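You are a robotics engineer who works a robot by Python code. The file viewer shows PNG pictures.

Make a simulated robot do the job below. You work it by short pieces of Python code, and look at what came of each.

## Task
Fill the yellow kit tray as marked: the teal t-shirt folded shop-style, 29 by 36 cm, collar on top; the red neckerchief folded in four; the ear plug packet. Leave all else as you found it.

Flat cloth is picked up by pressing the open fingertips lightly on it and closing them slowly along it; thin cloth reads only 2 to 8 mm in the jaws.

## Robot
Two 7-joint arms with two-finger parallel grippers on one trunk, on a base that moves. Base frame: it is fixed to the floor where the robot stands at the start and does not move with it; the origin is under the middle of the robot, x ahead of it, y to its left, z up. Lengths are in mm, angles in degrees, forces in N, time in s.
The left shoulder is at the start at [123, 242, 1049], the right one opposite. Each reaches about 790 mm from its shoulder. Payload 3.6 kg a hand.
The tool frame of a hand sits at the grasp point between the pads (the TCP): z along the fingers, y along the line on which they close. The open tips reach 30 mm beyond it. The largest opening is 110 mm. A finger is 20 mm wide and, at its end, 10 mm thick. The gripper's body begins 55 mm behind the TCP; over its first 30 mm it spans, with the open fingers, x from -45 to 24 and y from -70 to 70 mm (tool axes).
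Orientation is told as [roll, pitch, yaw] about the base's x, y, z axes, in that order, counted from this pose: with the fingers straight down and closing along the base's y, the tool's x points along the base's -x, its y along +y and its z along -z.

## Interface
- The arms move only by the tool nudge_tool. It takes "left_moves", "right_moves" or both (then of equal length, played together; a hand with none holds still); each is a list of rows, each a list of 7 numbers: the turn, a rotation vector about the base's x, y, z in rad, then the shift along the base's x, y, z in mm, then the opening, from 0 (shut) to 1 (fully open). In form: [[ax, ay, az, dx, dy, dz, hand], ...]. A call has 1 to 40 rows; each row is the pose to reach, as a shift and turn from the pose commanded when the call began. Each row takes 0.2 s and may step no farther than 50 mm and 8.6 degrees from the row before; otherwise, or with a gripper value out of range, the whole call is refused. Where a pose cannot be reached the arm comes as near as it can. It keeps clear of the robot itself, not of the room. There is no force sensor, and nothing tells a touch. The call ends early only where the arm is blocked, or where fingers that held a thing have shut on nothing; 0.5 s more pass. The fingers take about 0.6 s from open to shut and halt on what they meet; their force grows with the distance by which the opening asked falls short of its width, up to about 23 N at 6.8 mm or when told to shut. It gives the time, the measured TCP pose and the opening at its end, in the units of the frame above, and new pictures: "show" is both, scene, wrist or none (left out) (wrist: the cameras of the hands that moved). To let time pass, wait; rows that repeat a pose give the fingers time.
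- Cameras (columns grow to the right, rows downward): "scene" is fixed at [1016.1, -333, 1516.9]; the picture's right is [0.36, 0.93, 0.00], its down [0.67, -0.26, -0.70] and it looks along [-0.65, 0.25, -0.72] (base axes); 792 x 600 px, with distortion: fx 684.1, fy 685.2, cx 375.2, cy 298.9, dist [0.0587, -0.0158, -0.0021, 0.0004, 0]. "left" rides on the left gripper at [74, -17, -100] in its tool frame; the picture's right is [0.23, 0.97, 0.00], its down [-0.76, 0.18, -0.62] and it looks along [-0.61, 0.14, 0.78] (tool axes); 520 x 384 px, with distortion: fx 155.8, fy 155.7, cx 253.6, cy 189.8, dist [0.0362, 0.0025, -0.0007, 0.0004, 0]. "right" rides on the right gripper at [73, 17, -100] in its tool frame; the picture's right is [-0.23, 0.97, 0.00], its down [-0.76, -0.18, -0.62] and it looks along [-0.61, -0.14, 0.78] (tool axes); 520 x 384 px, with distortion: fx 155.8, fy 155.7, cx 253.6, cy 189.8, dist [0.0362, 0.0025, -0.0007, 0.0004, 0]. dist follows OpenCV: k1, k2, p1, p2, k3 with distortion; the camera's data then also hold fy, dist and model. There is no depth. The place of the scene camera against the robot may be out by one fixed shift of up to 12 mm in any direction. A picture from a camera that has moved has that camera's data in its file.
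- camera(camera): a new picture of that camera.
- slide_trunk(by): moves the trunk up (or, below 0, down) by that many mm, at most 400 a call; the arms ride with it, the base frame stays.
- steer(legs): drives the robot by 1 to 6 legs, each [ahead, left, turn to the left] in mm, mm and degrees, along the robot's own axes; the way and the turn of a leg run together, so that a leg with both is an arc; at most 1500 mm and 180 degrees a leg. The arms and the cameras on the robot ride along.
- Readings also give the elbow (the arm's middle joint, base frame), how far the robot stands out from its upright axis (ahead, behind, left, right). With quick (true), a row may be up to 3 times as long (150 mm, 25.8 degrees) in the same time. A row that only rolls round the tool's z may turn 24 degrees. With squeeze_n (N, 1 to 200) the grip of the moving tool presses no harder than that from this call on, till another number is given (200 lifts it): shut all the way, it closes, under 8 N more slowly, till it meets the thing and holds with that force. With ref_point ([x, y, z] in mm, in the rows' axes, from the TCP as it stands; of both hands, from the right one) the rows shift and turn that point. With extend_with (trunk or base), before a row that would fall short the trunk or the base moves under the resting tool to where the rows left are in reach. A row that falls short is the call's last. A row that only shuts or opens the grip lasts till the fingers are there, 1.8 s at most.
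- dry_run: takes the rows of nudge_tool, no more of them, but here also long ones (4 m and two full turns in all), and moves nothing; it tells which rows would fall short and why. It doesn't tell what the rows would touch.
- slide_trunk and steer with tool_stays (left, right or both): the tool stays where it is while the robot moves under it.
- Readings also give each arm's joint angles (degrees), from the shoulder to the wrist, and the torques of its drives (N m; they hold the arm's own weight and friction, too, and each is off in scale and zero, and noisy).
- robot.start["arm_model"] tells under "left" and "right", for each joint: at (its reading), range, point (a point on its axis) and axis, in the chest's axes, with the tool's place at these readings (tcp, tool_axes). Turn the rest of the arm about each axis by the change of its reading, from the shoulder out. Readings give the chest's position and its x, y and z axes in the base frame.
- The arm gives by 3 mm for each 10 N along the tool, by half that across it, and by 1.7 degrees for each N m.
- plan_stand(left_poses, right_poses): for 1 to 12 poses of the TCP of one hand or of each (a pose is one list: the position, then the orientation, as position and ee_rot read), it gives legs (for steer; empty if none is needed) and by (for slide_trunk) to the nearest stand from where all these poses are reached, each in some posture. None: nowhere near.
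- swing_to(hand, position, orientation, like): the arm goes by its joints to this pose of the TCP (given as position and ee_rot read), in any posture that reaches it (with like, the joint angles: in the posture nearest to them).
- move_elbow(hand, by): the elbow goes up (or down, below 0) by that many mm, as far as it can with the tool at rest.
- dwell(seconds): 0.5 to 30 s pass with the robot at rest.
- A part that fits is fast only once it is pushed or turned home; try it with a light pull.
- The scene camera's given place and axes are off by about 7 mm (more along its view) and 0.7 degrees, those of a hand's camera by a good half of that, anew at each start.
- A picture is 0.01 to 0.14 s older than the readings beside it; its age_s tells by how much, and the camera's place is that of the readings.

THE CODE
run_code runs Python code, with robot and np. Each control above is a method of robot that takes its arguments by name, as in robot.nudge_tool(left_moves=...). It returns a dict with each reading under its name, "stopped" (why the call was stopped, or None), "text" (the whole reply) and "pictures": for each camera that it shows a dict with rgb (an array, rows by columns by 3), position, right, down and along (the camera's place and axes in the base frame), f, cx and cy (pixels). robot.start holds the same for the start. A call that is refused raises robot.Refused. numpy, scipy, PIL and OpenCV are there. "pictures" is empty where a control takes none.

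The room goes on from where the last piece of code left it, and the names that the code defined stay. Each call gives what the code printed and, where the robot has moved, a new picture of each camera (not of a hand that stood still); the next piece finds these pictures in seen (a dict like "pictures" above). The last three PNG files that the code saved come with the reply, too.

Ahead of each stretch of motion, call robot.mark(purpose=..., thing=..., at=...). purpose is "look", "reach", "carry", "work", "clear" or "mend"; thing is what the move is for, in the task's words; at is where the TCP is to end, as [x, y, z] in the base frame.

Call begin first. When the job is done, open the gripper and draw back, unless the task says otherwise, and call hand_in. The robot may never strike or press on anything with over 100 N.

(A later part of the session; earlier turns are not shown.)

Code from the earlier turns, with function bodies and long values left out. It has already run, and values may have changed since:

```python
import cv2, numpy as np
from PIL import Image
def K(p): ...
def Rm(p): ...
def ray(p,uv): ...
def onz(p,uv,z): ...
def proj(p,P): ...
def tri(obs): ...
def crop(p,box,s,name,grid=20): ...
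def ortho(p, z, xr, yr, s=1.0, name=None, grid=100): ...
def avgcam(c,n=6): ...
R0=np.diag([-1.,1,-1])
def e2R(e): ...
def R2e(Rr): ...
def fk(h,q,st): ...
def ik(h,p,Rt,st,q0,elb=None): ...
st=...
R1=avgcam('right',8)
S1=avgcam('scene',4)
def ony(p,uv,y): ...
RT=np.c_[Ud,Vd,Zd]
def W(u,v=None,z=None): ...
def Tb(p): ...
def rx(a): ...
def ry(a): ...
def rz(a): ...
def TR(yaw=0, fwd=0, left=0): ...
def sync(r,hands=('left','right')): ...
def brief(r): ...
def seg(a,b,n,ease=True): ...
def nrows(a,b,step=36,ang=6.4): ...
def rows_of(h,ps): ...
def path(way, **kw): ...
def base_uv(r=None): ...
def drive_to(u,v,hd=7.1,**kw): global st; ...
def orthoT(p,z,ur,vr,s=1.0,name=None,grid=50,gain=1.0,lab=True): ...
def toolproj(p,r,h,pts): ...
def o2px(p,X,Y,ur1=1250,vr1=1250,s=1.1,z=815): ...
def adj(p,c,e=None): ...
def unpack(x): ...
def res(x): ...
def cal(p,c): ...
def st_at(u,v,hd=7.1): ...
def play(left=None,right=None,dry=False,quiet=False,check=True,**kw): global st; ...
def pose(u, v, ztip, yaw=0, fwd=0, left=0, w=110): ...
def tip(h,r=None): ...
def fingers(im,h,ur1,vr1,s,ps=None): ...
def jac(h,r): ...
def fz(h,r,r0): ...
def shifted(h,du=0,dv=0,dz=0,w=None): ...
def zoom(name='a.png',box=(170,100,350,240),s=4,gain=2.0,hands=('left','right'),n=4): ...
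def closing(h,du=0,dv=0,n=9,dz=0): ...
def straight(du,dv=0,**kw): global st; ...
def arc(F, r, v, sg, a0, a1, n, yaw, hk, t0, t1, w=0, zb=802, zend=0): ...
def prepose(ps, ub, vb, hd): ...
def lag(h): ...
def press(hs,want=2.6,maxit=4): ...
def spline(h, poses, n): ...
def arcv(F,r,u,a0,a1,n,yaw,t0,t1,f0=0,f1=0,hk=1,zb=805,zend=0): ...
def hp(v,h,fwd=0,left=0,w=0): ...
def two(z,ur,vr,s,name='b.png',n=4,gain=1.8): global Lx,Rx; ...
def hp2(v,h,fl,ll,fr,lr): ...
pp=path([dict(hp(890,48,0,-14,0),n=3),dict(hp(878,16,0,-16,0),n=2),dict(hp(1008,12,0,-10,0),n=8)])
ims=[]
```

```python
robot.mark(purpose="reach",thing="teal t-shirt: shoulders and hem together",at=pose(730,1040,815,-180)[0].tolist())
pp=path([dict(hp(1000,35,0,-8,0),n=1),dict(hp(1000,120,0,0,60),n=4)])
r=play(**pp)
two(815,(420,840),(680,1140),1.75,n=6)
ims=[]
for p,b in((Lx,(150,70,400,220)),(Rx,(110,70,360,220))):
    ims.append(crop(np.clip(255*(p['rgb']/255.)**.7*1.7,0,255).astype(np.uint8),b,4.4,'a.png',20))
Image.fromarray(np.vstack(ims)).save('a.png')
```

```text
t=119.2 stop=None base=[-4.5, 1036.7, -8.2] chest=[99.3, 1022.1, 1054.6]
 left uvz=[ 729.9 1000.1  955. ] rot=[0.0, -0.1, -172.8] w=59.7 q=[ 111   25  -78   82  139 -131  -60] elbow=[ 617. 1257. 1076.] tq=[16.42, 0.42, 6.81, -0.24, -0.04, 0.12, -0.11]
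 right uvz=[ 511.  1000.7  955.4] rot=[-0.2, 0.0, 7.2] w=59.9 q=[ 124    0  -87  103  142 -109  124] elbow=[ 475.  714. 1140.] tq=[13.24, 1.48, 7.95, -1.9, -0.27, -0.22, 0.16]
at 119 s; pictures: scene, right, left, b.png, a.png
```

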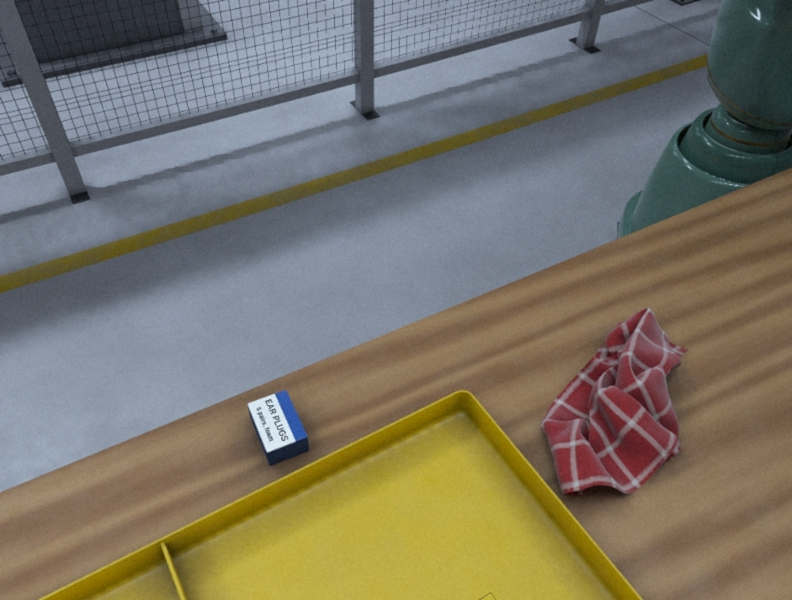

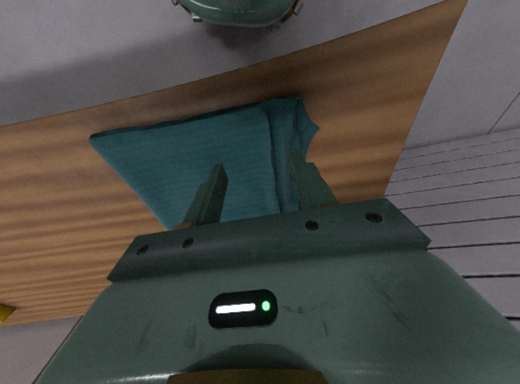

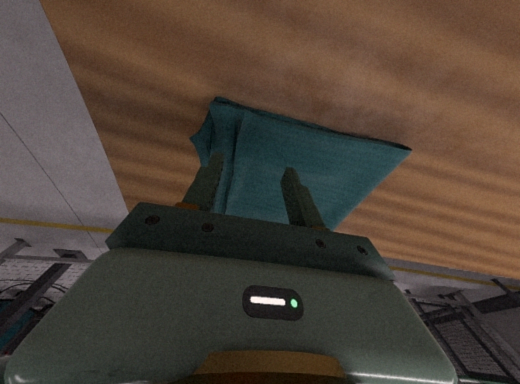

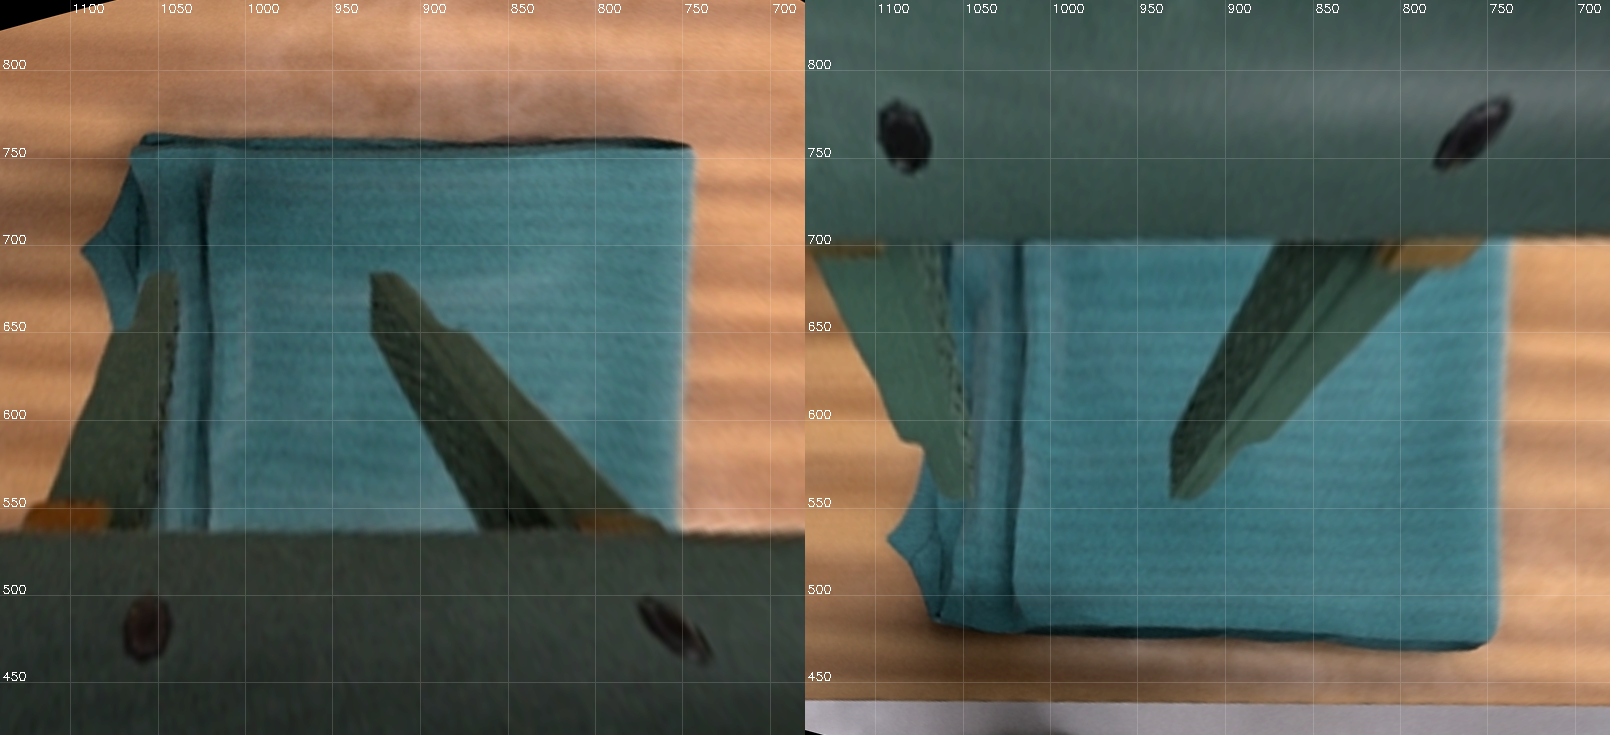

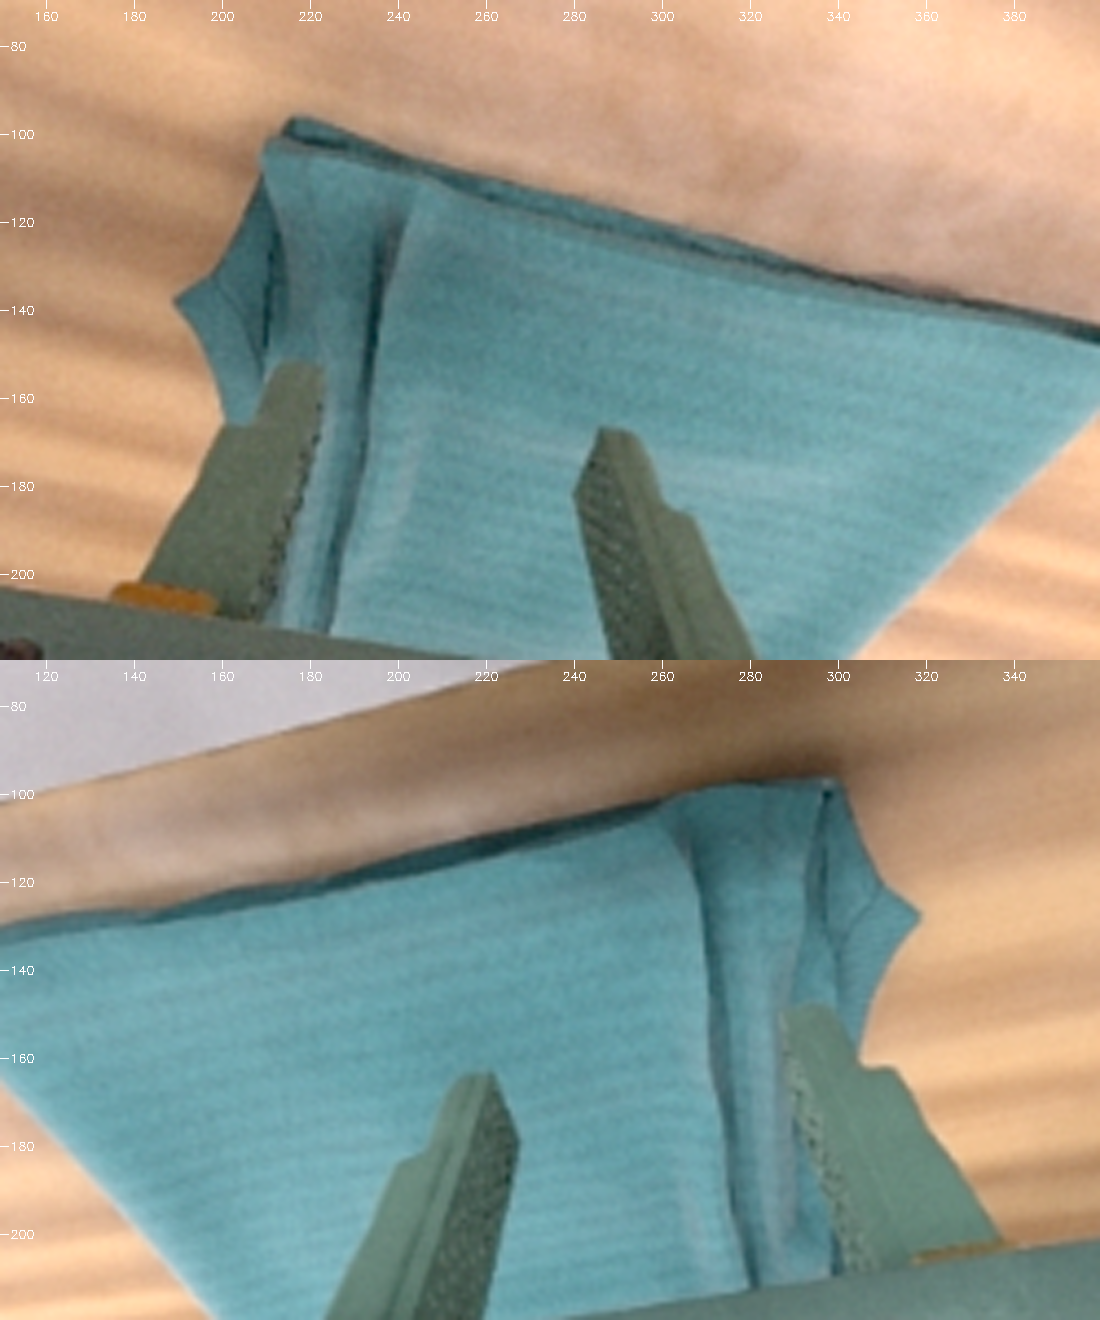

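```python
R1c=cal(R1,'right'); S1c=cal(S1,'scene')
a=orthoT(R1c,803,(560,1150),(-900,-50),1.7,None,gain=1.1); b=orthoT(R1c,846,(560,1150),(-900,-50),1.7,None,gain=1.1)
Image.fromarray(a).save('a.png'); Image.fromarray(b).save('b.png')
def carry_pose(cu,cv,z,rot,tilt,sep=105,w=0):
    # both hands on a line turned by rot from the u axis; tilt>0: fingers point the way the shirt's front faces
    out={}
    for h,sg,yaw in(('left',1,-180),('right',-1,0)):
        Rr=RT@rz(rot)@rx(-tilt)@rz(yaw)@R0
        out[h]=(W(cu+sg*sep*np.cos(np.radians(rot)),cv+sg*sep*np.sin(np.radians(rot)),z)-30*Rr[:,2],Rr,w/110.)
    return out
s_=st_at(150,1020,-33); q={'left':np.array(st['left_joint angles']),'right':np.array(st['right_joint angles'])}
for a_ in [(619,770,808,0,-7),(619,790,950,0,10),(619,780,1080,8,25),(619,740,1180,25,40),(600,660,1230,50,50)]:
    P=carry_pose(*a_); o=[]
    for h in P:
        q[h],e,el=ik(h,P[h][0],P[h][1],s_,q[h]); o.append((q[h].round(),round(e,1)))
    print(a_,o)
s_=st_at(220,-300,7.1)
for a_ in [(800,-300,1230,90,55),(1075,-300,1180,90,70),(1000,-300,1130,90,62),(820,-300,980,90,50),(655,-300,825,90,35)]:
    P=carry_pose(*a_); o=[]
    for h in P:
        q[h],e,el=ik(h,P[h][0],P[h][1],s_,q[h]); o.append((q[h].round(),round(e,1),Tb(el).round()))
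    print(a_,o)
```

```text
(619, 770, 808, 0, -7) [(array([ 101.,   28.,  -84.,   78.,  126., -122.,  -47.]), np.float64(0.0)), (array([  99.,   10.,  -85.,  101.,  122., -108.,   86.]), np.float64(0.0))]
(619, 790, 950, 0, 10) [(array([ 112.,   41.,  -75.,   93.,  135., -121.,  -45.]), np.float64(0.0)), (array([ 128.,   -2.,  -89.,   96.,  147., -120.,   98.]), np.float64(0.0))]
(619, 780, 1080, 8, 25) [(array([ 123.,   45.,  -69.,   93.,  140., -119.,  -38.]), np.float64(0.0)), (array([ 150.,   -5.,  -90.,   84.,  164., -135.,   89.]), np.float64(0.0))]
(619, 740, 1180, 25, 40) [(array([ 133.,   43.,  -67.,   95.,  131., -114.,  -21.]), np.float64(0.0)), (array([ 152.,    3.,  -83.,   84.,  157., -150.,   73.]), np.float64(0.0))]
(600, 660, 1230, 50, 50) [(array([ 148.,   29.,  -80.,   95.,  123., -118.,   16.]), np.float64(0.0)), (array([ 128.,   16.,  -51.,   93.,  134., -164.,   44.]), np.float64(0.0))]
(800, -300, 1230, 90, 55) [(array([ 147.,   28.,  -80.,   99.,  117., -116.,   18.]), np.float64(0.0), array([ 560.,   63., 1240.])), (array([ 124.,   18.,  -48.,   99.,  128., -164.,   43.]), np.float64(0.0), array([ 628., -616., 1158.]))]
(1075, -300, 1180, 90, 70) [(array([130.,   6., -95.,  42.,  76., -59., -26.]), np.float64(0.0), array([ 632.,  -51., 1170.])), (array([123.,   6., -76.,  43.,  64., -67., -28.]), np.float64(0.0), array([ 642., -548., 1144.]))]
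(1000, -300, 1130, 90, 62) [(array([134.,  19., -99.,  73.,  82., -74.,  -6.]), np.float64(0.0), array([ 616.,   18., 1184.])), (array([122.,  19., -78.,  74.,  74., -87.,  -9.]), np.float64(0.0), array([ 636., -617., 1133.]))]
(820, -300, 980, 90, 50) [(array([ 139.,   31., -110.,  121.,   86.,  -88.,   33.]), np.float64(0.0), array([ 588.,   79., 1189.])), (array([ 123.,   34.,  -93.,  122.,   87., -105.,   33.]), np.float64(0.0), array([ 609., -691., 1124.]))]
(655, -300, 825, 90, 35) [(array([ 166.,  -15., -147.,  144.,   55.,  -43.,   91.]), np.float64(5.5), array([ 518., -154., 1290.])), (array([  84.,   30.,  -81.,  144.,  102., -150.,   71.]), np.float64(6.2), array([ 607., -673.,  942.]))]
at 119 s; pictures: a.png, b.png
```

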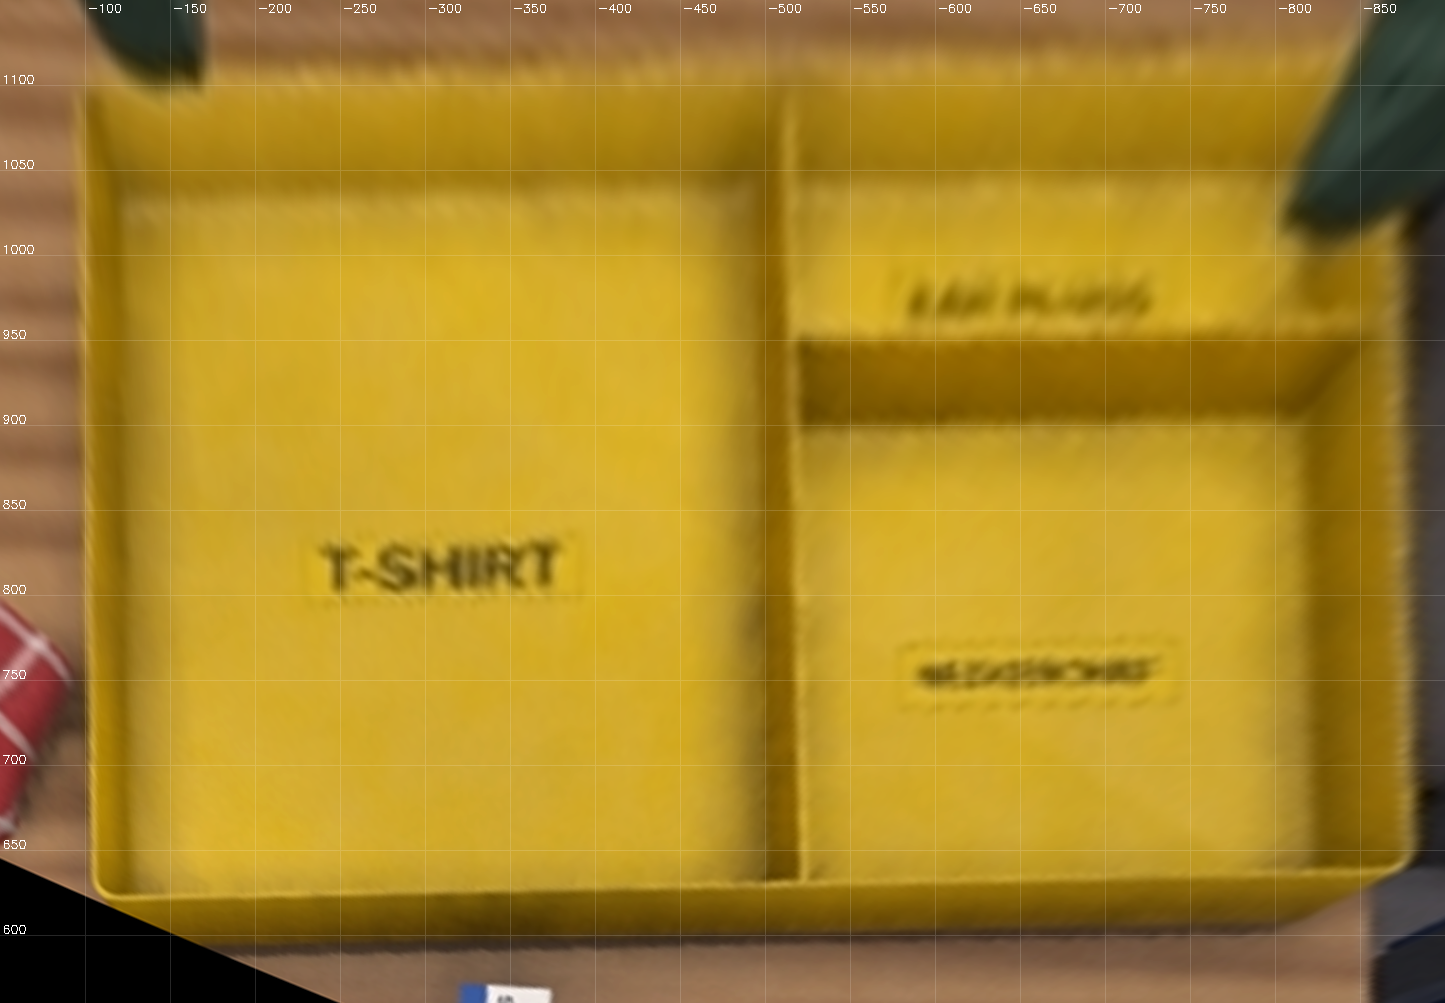

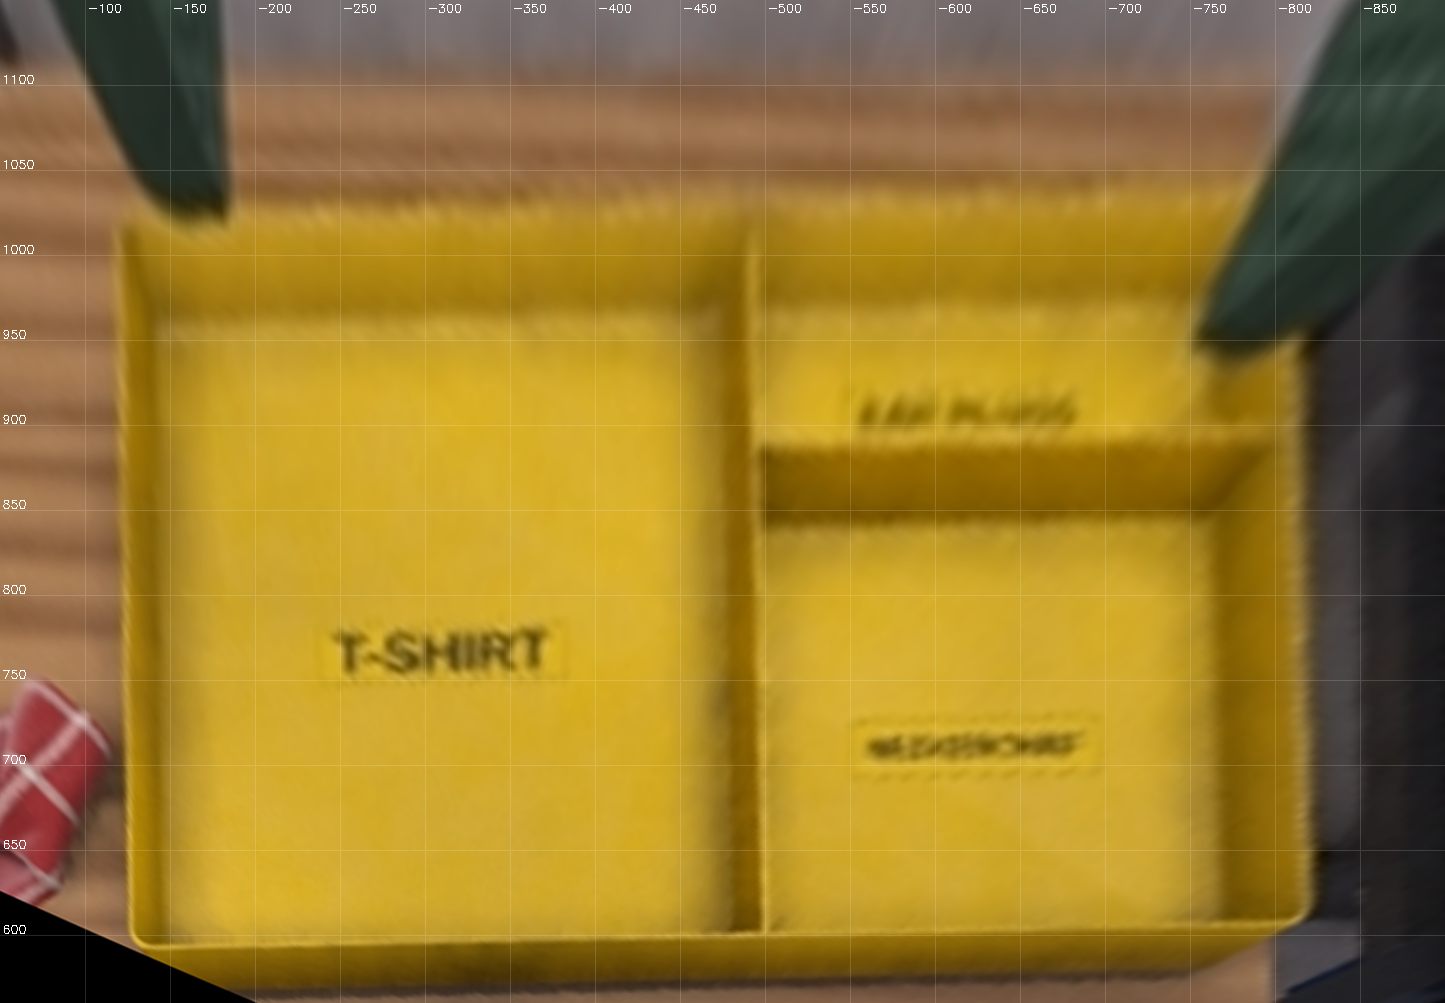

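```python
robot.mark(purpose="reach",thing="teal t-shirt: the packet's folded end",at=pose(724,763,808,-180)[0].tolist())
r=drive_to(150,1020,-33)
pp=path([carry_pose(618,762,860,0,7,w=46)])
r=play(**pp)
two(812,(420,840),(600,1060),1.75,n=4)
```

```text
t=121.1 stop=None base=[23.6, 1029.6, -33.1] chest=[110.8, 973.4, 1054.6]
 left uvz=[687.2 737.8 955.2] rot=[-0.1, -0.1, 162.3] w=59.7 q=[ 111   25  -78   82  139 -131  -60] elbow=[ 693. 1019. 1076.] tq=[16.84, 0.17, 6.67, -0.59, 0.08, 0.11, -0.08]
 right uvz=[489.1 830.5 954.9] rot=[-0.2, 0.1, -17.7] w=59.9 q=[ 124    0  -87  103  142 -109  124] elbow=[ 336.  586. 1140.] tq=[13.22, 1.36, 8.2, -1.81, -0.22, -0.19, 0.17]
base uv (array([ 150.7, 1018.8]), -33.1)
t=123.1 stop=None base=[23.6, 1029.6, -33.1] chest=[110.6, 973.7, 1054.6]
 left uvz=[722.8 765.7 889.6] rot=[7.0, 0.1, -173.1] w=45.6 q=[ 101   36  -76   90  122 -115  -49] elbow=[ 708. 1074. 1027.] tq=[16.45, 0.24, 6.78, -0.03, 0.03, 0.17, -0.11]
 right uvz=[512.6 766.  889.7] rot=[-6.9, 0.0, 7.1] w=45.1 q=[ 111    4  -89  101  131 -119   98] elbow=[ 333.  562. 1073.] tq=[14.5, 0.77, 8.53, -0.24, -0.28, -0.25, 0.17]
at 123 s; pictures: scene, right, left, b.png
```

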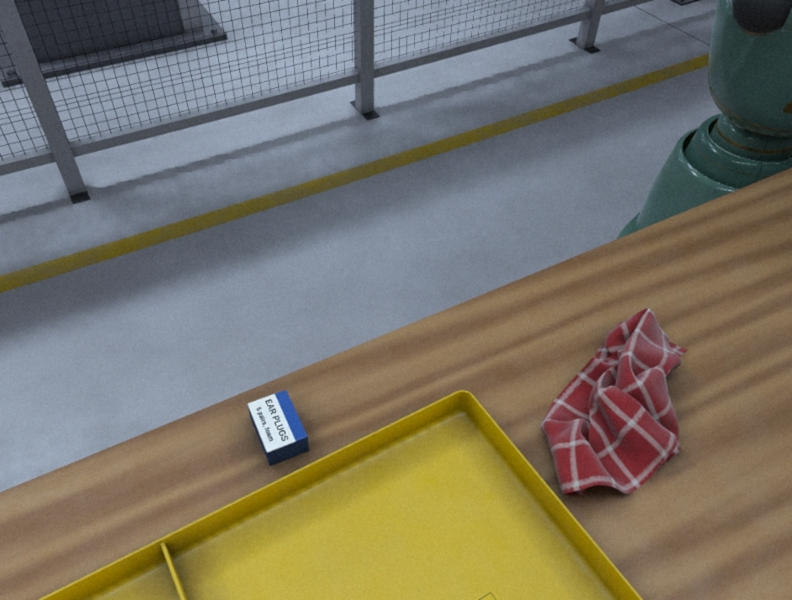

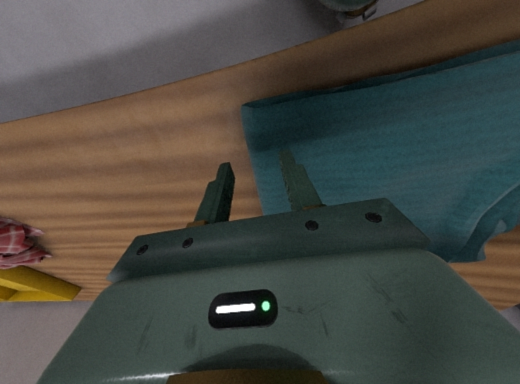

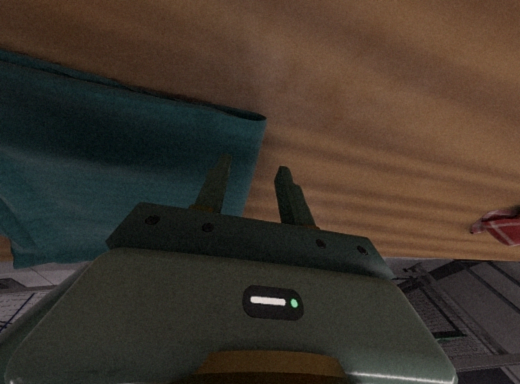

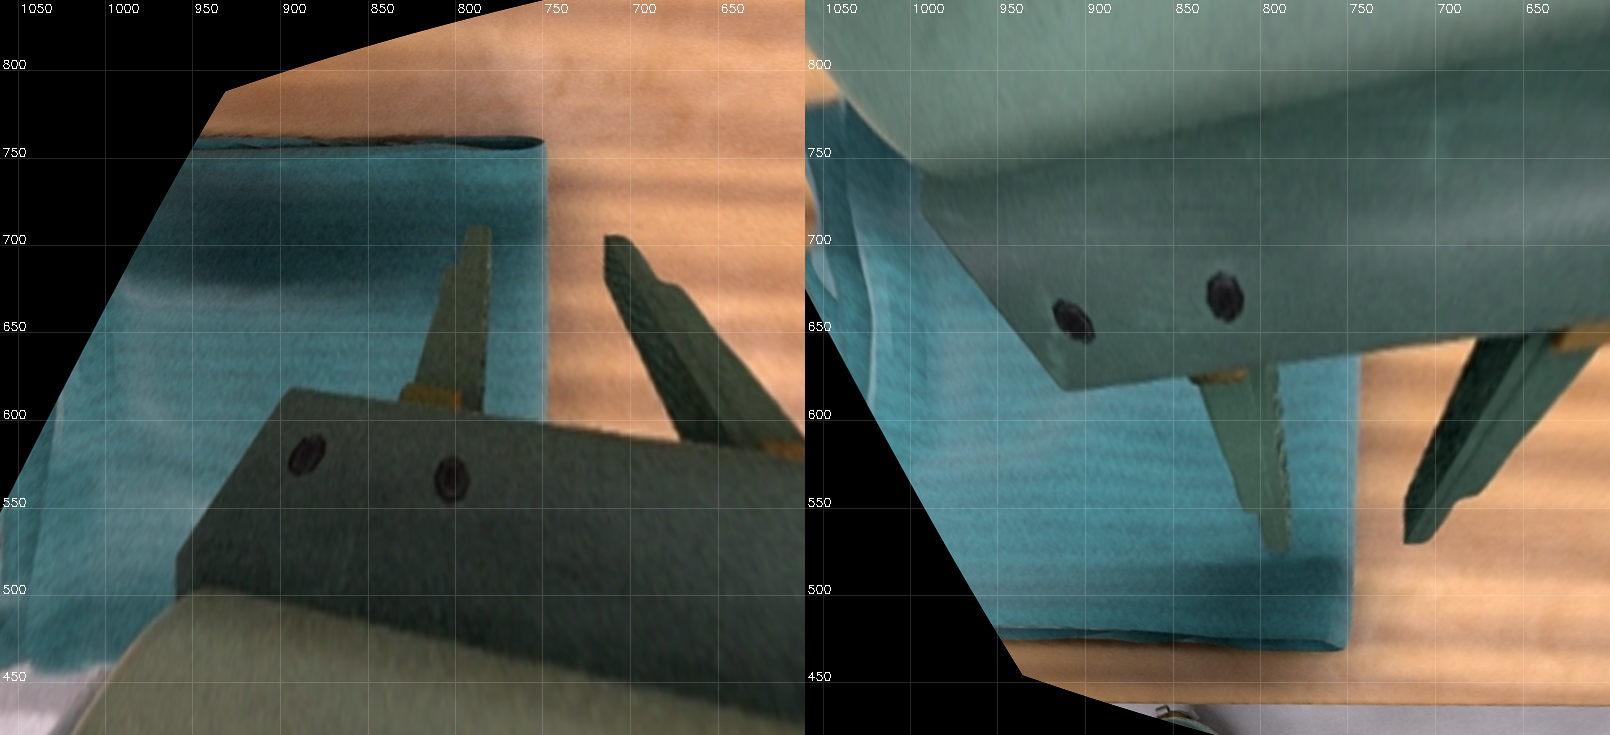

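```python
r=play(**path([dict(carry_pose(618,762,825,0,-6,w=46),n=3),dict(carry_pose(618,762,805,0,-6,w=46),n=3)]),quiet=True)
press(('left','right'),want=2.0)
zoom('a.png',(180,100,340,220),4.5)
```

```text
lag {'left': (1.7, array([722.5, 762.2, 806.7])), 'right': (1.3, array([512.2, 762.3, 806.3]))}
lag {'left': (1.6, array([722.5, 762.3, 806.6])), 'right': (1.7, array([512.2, 762.6, 805.6]))}
at 125 s; pictures: scene, right, left, a.png
```

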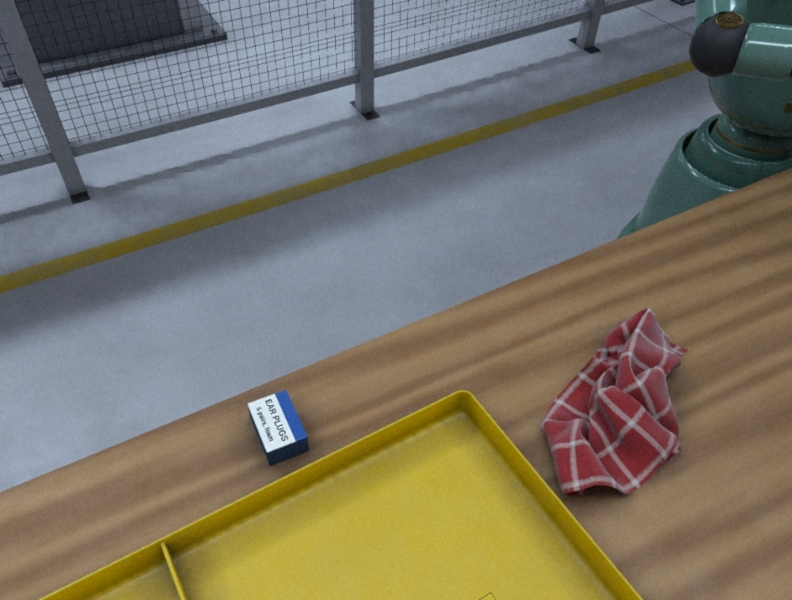

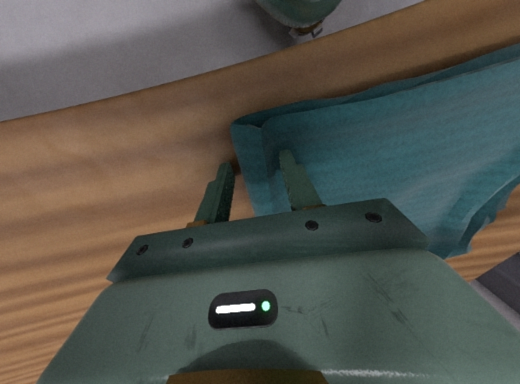

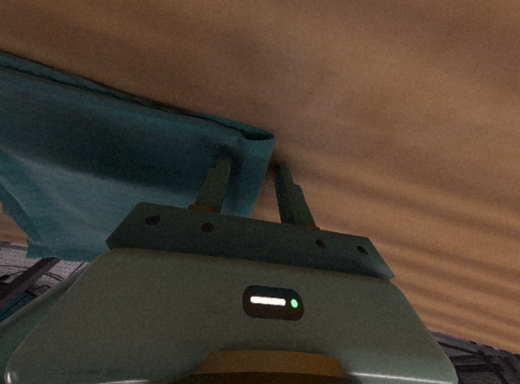

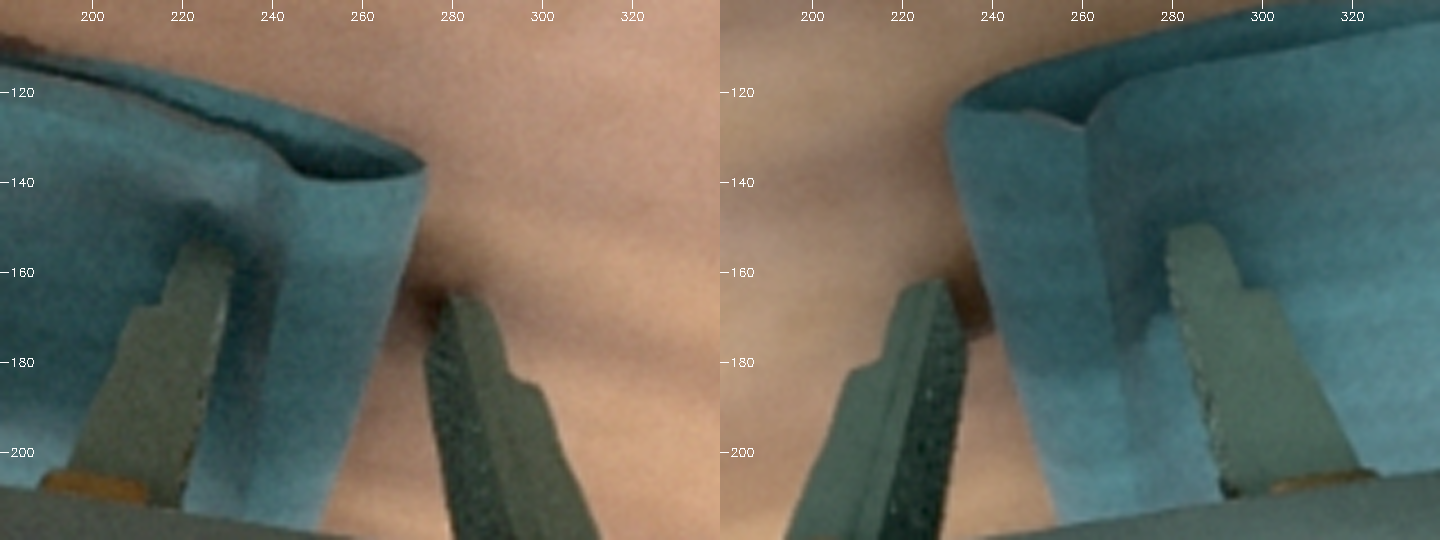

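```python
r=play(left=closing('left',dv=17,n=10,dz=1),right=closing('right',dv=17,n=10,dz=1),check=False)
zoom('a.png',(180,100,340,220),4.5)
```

```text
t=127.8 stop=None base=[23.6, 1029.6, -33.1] chest=[110.1, 973.9, 1055.0]
 left uvz=[722.1 775.3 838.1] rot=[-5.7, -0.2, -173.2] w=8.9 q=[ 100   30  -83   82  126 -122  -47] elbow=[ 702. 1045. 1018.] tq=[14.45, 0.79, 5.19, -0.54, -0.27, -0.28, 0.01]
 right uvz=[512.8 775.9 836.8] rot=[6.2, -0.2, 7.0] w=8.1 q=[  97    8  -84  102  121 -112   89] elbow=[315. 546. 997.] tq=[12.72, -1.1, 7.08, 1.4, -0.07, 0.14, 0.17]
at 128 s; pictures: scene, right, left, a.png
```

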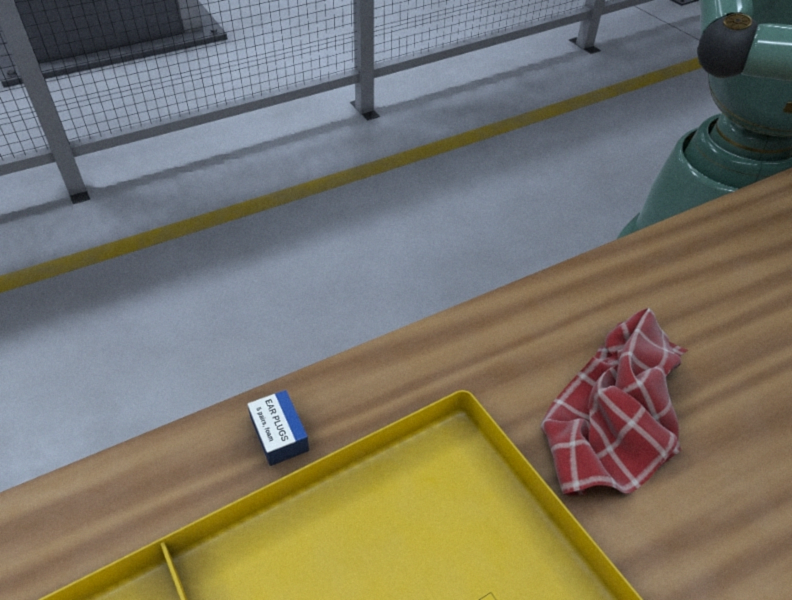

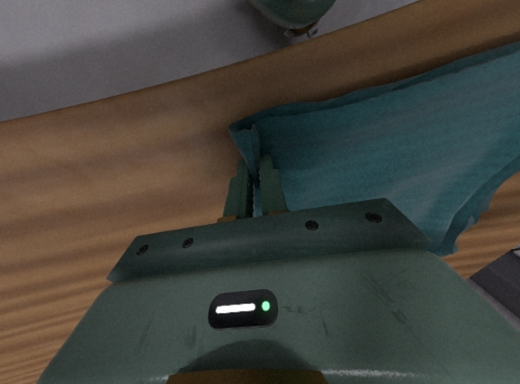

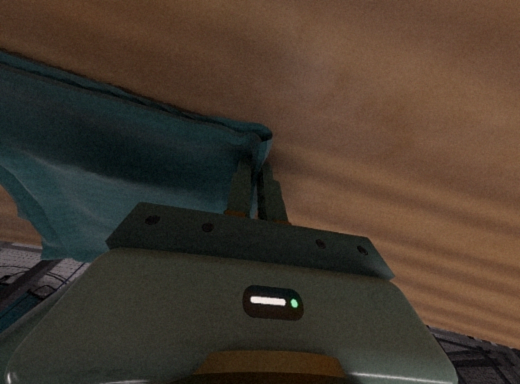

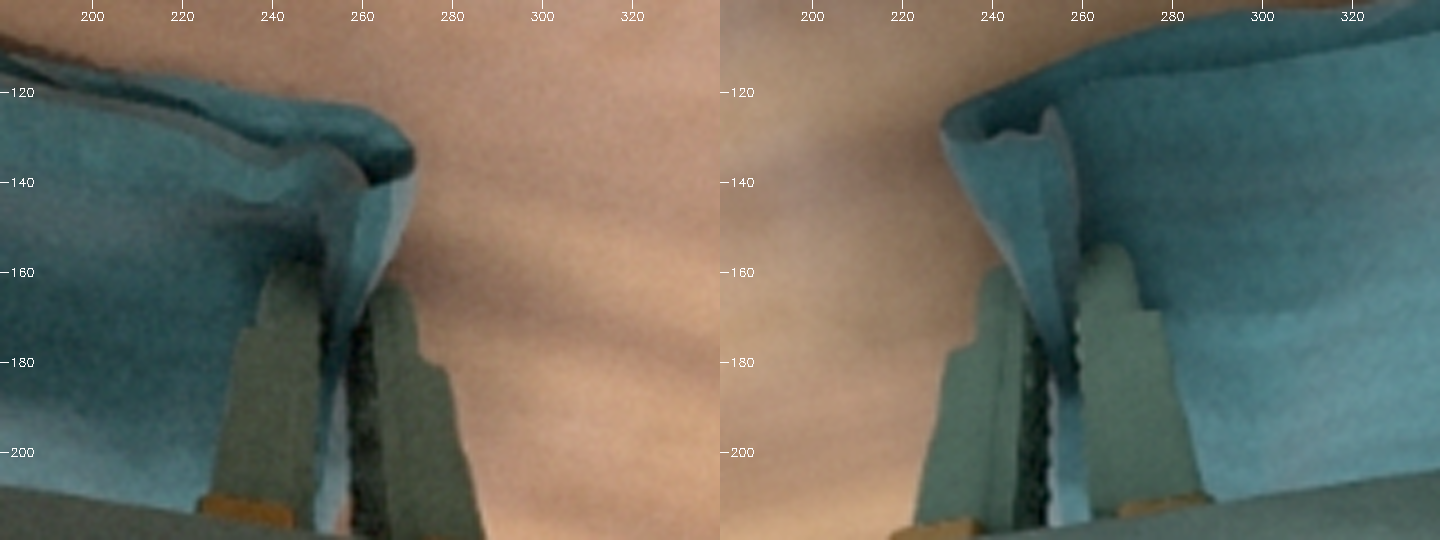

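```python
wp=[carry_pose(618,785,900,0,0),carry_pose(618,790,1040,0,12),carry_pose(622,770,1150,10,30),carry_pose(622,705,1205,32,45),carry_pose(612,632,1215,50,55)]
Lp=spline('left',[w['left'] for w in wp],26); Rp=spline('right',[w['right'] for w in wp],26)
play(left=Lp,right=Rp,dry=True)
robot.mark(purpose="carry",thing="teal t-shirt, folded, to the T-SHIRT bay",at=carry_pose(660,-310,825,90,25)['left'][0].tolist())
r=play(left=Lp,right=Rp)
```

```text
right hand would fall short: row 12, 13, 14, 15, 16 (row 12: joint 5 at its end (1 is at the shoulder); short by 27.0 mm and 5.0 degrees; another posture of the arm reaches the last pose; with extend_with the robot looks for a place from which the rows are in reach)
Traceback (most recent call last):
  File "code51", line 6, in <module>
    r=play(left=Lp,right=Rp)
  File "code14", line 11, in play
    if 'every row is in reach' not in t: raise RuntimeError(t)
                                         ^^^^^^^^^^^^^^^^^^^^^
RuntimeError: right hand would fall short: row 12, 13, 14, 15, 16 (row 12: joint 5 at its end (1 is at the shoulder); short by 27.0 mm and 5.0 degrees; another posture of the arm reaches the last pose; with extend_with the robot looks for a place from which the rows are in reach)
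at 128 s; pictures: scene
```

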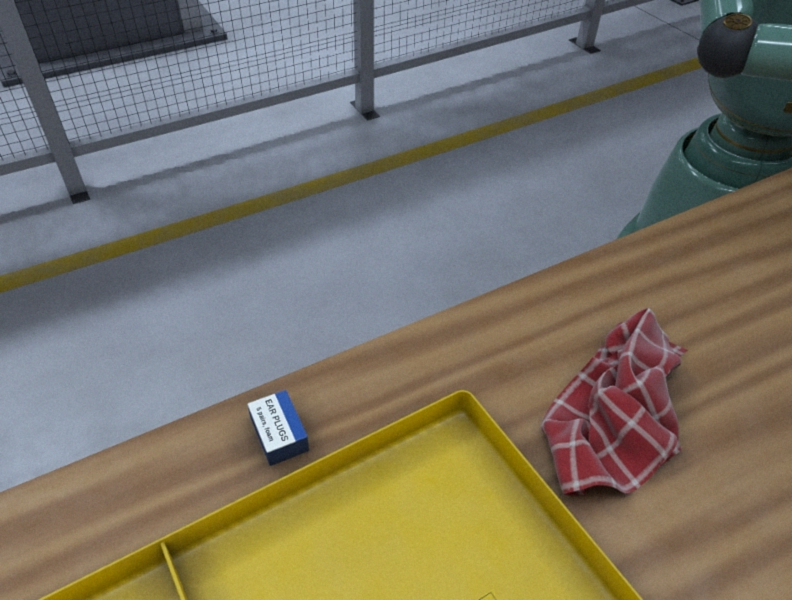

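```python
cands=[[(618,765,900,0,8),(620,735,1030,3,25),(625,700,1140,14,42),(622,660,1200,34,52),(612,632,1215,50,58)],
       [(618,755,900,0,10),(625,715,1030,6,28),(630,680,1140,20,45),(625,650,1200,38,55),(612,632,1215,50,58)],
       [(618,765,900,0,12),(620,735,1030,8,32),(625,700,1140,22,48),(622,660,1200,38,56),(612,632,1215,50,60)]]
for c in cands:
    wp=[carry_pose(*a) for a in c]
    Lp=spline('left',[w['left'] for w in wp],26); Rp=spline('right',[w['right'] for w in wp],26)
    play(left=Lp,right=Rp,dry=True)
```

```text
every row is in reach
every row is in reach
every row is in reach
at 128 s; pictures: scene
```

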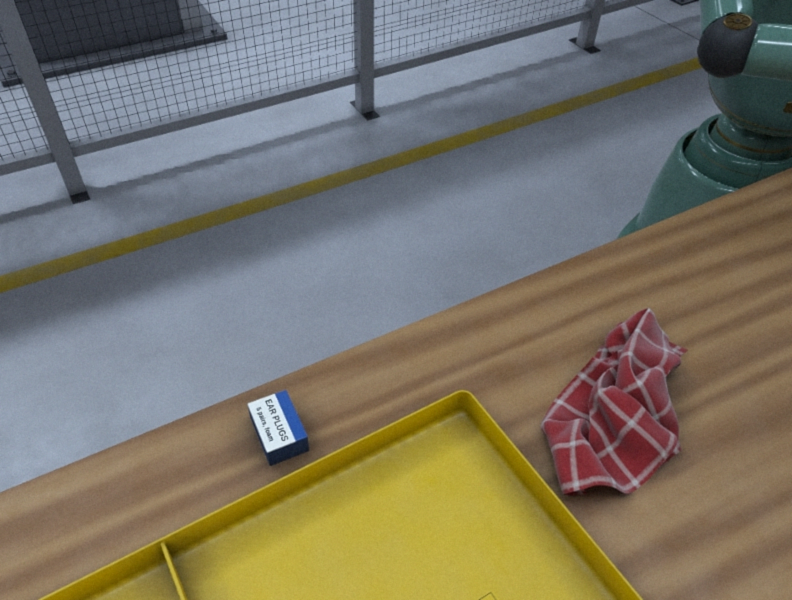

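```python
wp=[carry_pose(*a) for a in cands[0]]
Lp=spline('left',[w['left'] for w in wp],28); Rp=spline('right',[w['right'] for w in wp],28)
r=play(left=Lp,right=Rp)
def full(name='a.png',s=1.5,gain=1.6,n=4,hands=('left','right')):
    global Lx,Rx
    ims=[]
    for h in hands:
        p=cal(avgcam(h,n),h)
        if h=='left': Lx=p
        else: Rx=p
        ims.append(crop(np.clip(255*(p['rgb']/255.)**.8*gain*.85,0,255).astype(np.uint8),(0,0,520,280),s,name,40))
    Image.fromarray(np.vstack(ims)).save(name)
full(s=2.4)
```

```text
t=134.1 stop=None base=[23.6, 1029.6, -33.1] chest=[110.6, 973.9, 1055.2]
 left uvz=[ 660.   728.6 1231.4] rot=[57.9, 0.1, -122.9] w=7.6 q=[ 141   28  -77  100  108 -116   18] elbow=[ 659. 1067. 1216.] tq=[12.26, 0.58, 5.83, -3.38, -0.91, -0.1, -0.06]
 right uvz=[ 525.5  567.6 1231.1] rot=[-57.8, -0.1, 57.0] w=7.6 q=[ 127   23  -59  100  109 -137   24] elbow=[ 234.  504. 1166.] tq=[14.67, -0.3, 6.95, -1.53, -1.1, -0.65, 0.16]
at 135 s; pictures: scene, right, left, a.png
```

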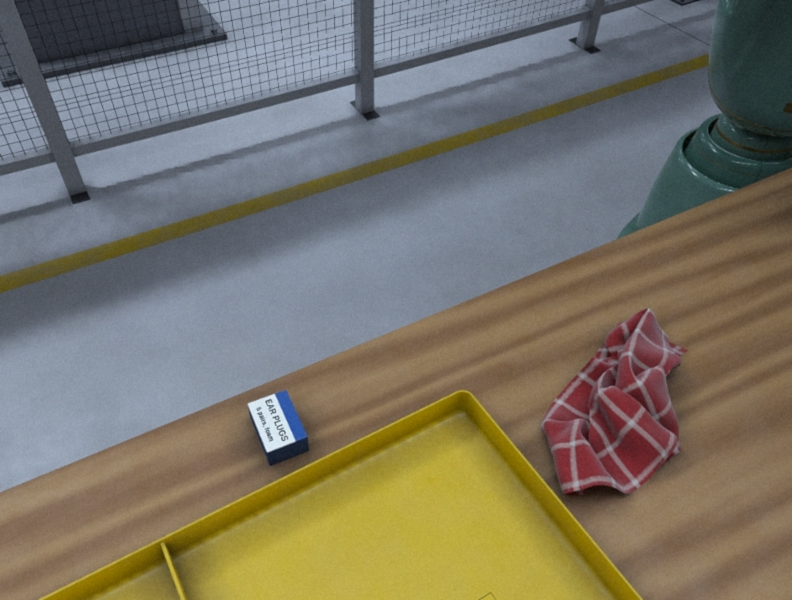

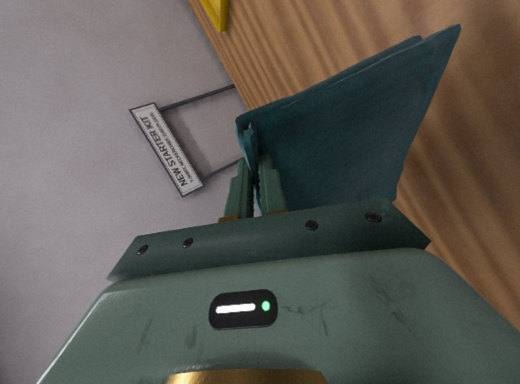

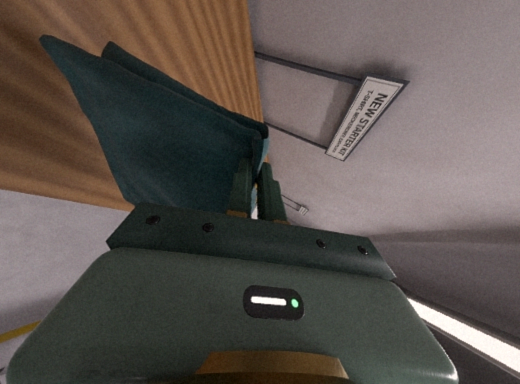

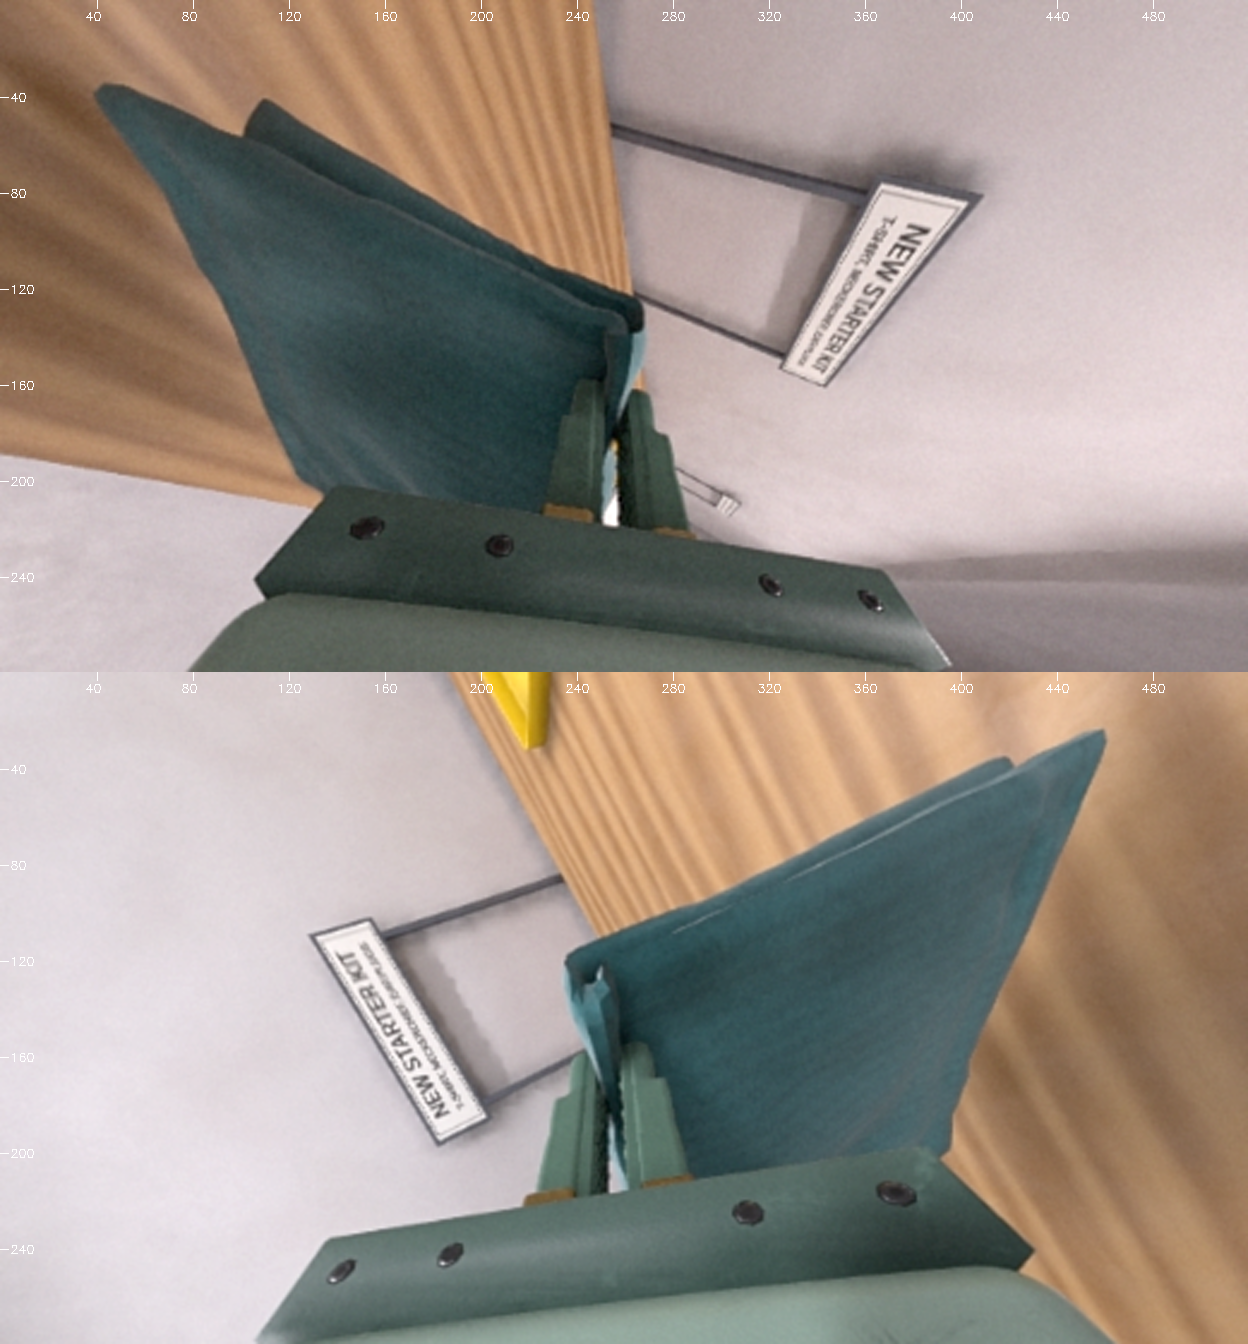

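```python
def drive_to(u,v,hd=7.1,**kw):
    global st
    x,y,h0=st['robot x, y, heading']; d=W(u,v,0)-np.array([x,y,0]); dh=hd-h0
    dl=rz(-(h0+dh/2))@d/np.sinc(np.radians(dh/2)/np.pi)
    r=robot.steer(legs=[[float(dl[0]),float(dl[1]),float(dh)]],**kw); st=r; sync(r); brief(r); print('base uv',base_uv()); return r
r=drive_to(195,-318,8.3)
full(s=2.4)
```

```text
t=143.3 stop=None base=[234.4, -287.4, 8.3] chest=[339.8, -273.1, 1055.0]
 left uvz=[ 774.2 -195.7 1231.3] rot=[57.9, 0.2, -81.4] w=7.6 q=[ 141   28  -77  100  108 -116   18] elbow=[ 548.   58. 1216.] tq=[12.87, 0.31, 6.03, -3.26, -0.87, -0.14, 0.0]
 right uvz=[ 779.2 -405.7 1230.8] rot=[-57.9, -0.1, 98.4] w=7.3 q=[ 127   23  -59  100  109 -137   24] elbow=[ 603. -646. 1167.] tq=[14.0, -0.04, 7.04, -1.56, -1.07, -0.57, 0.06]
base uv (array([ 197.1, -314.2]), 8.3)
at 144 s; pictures: scene, right, left, a.png
```

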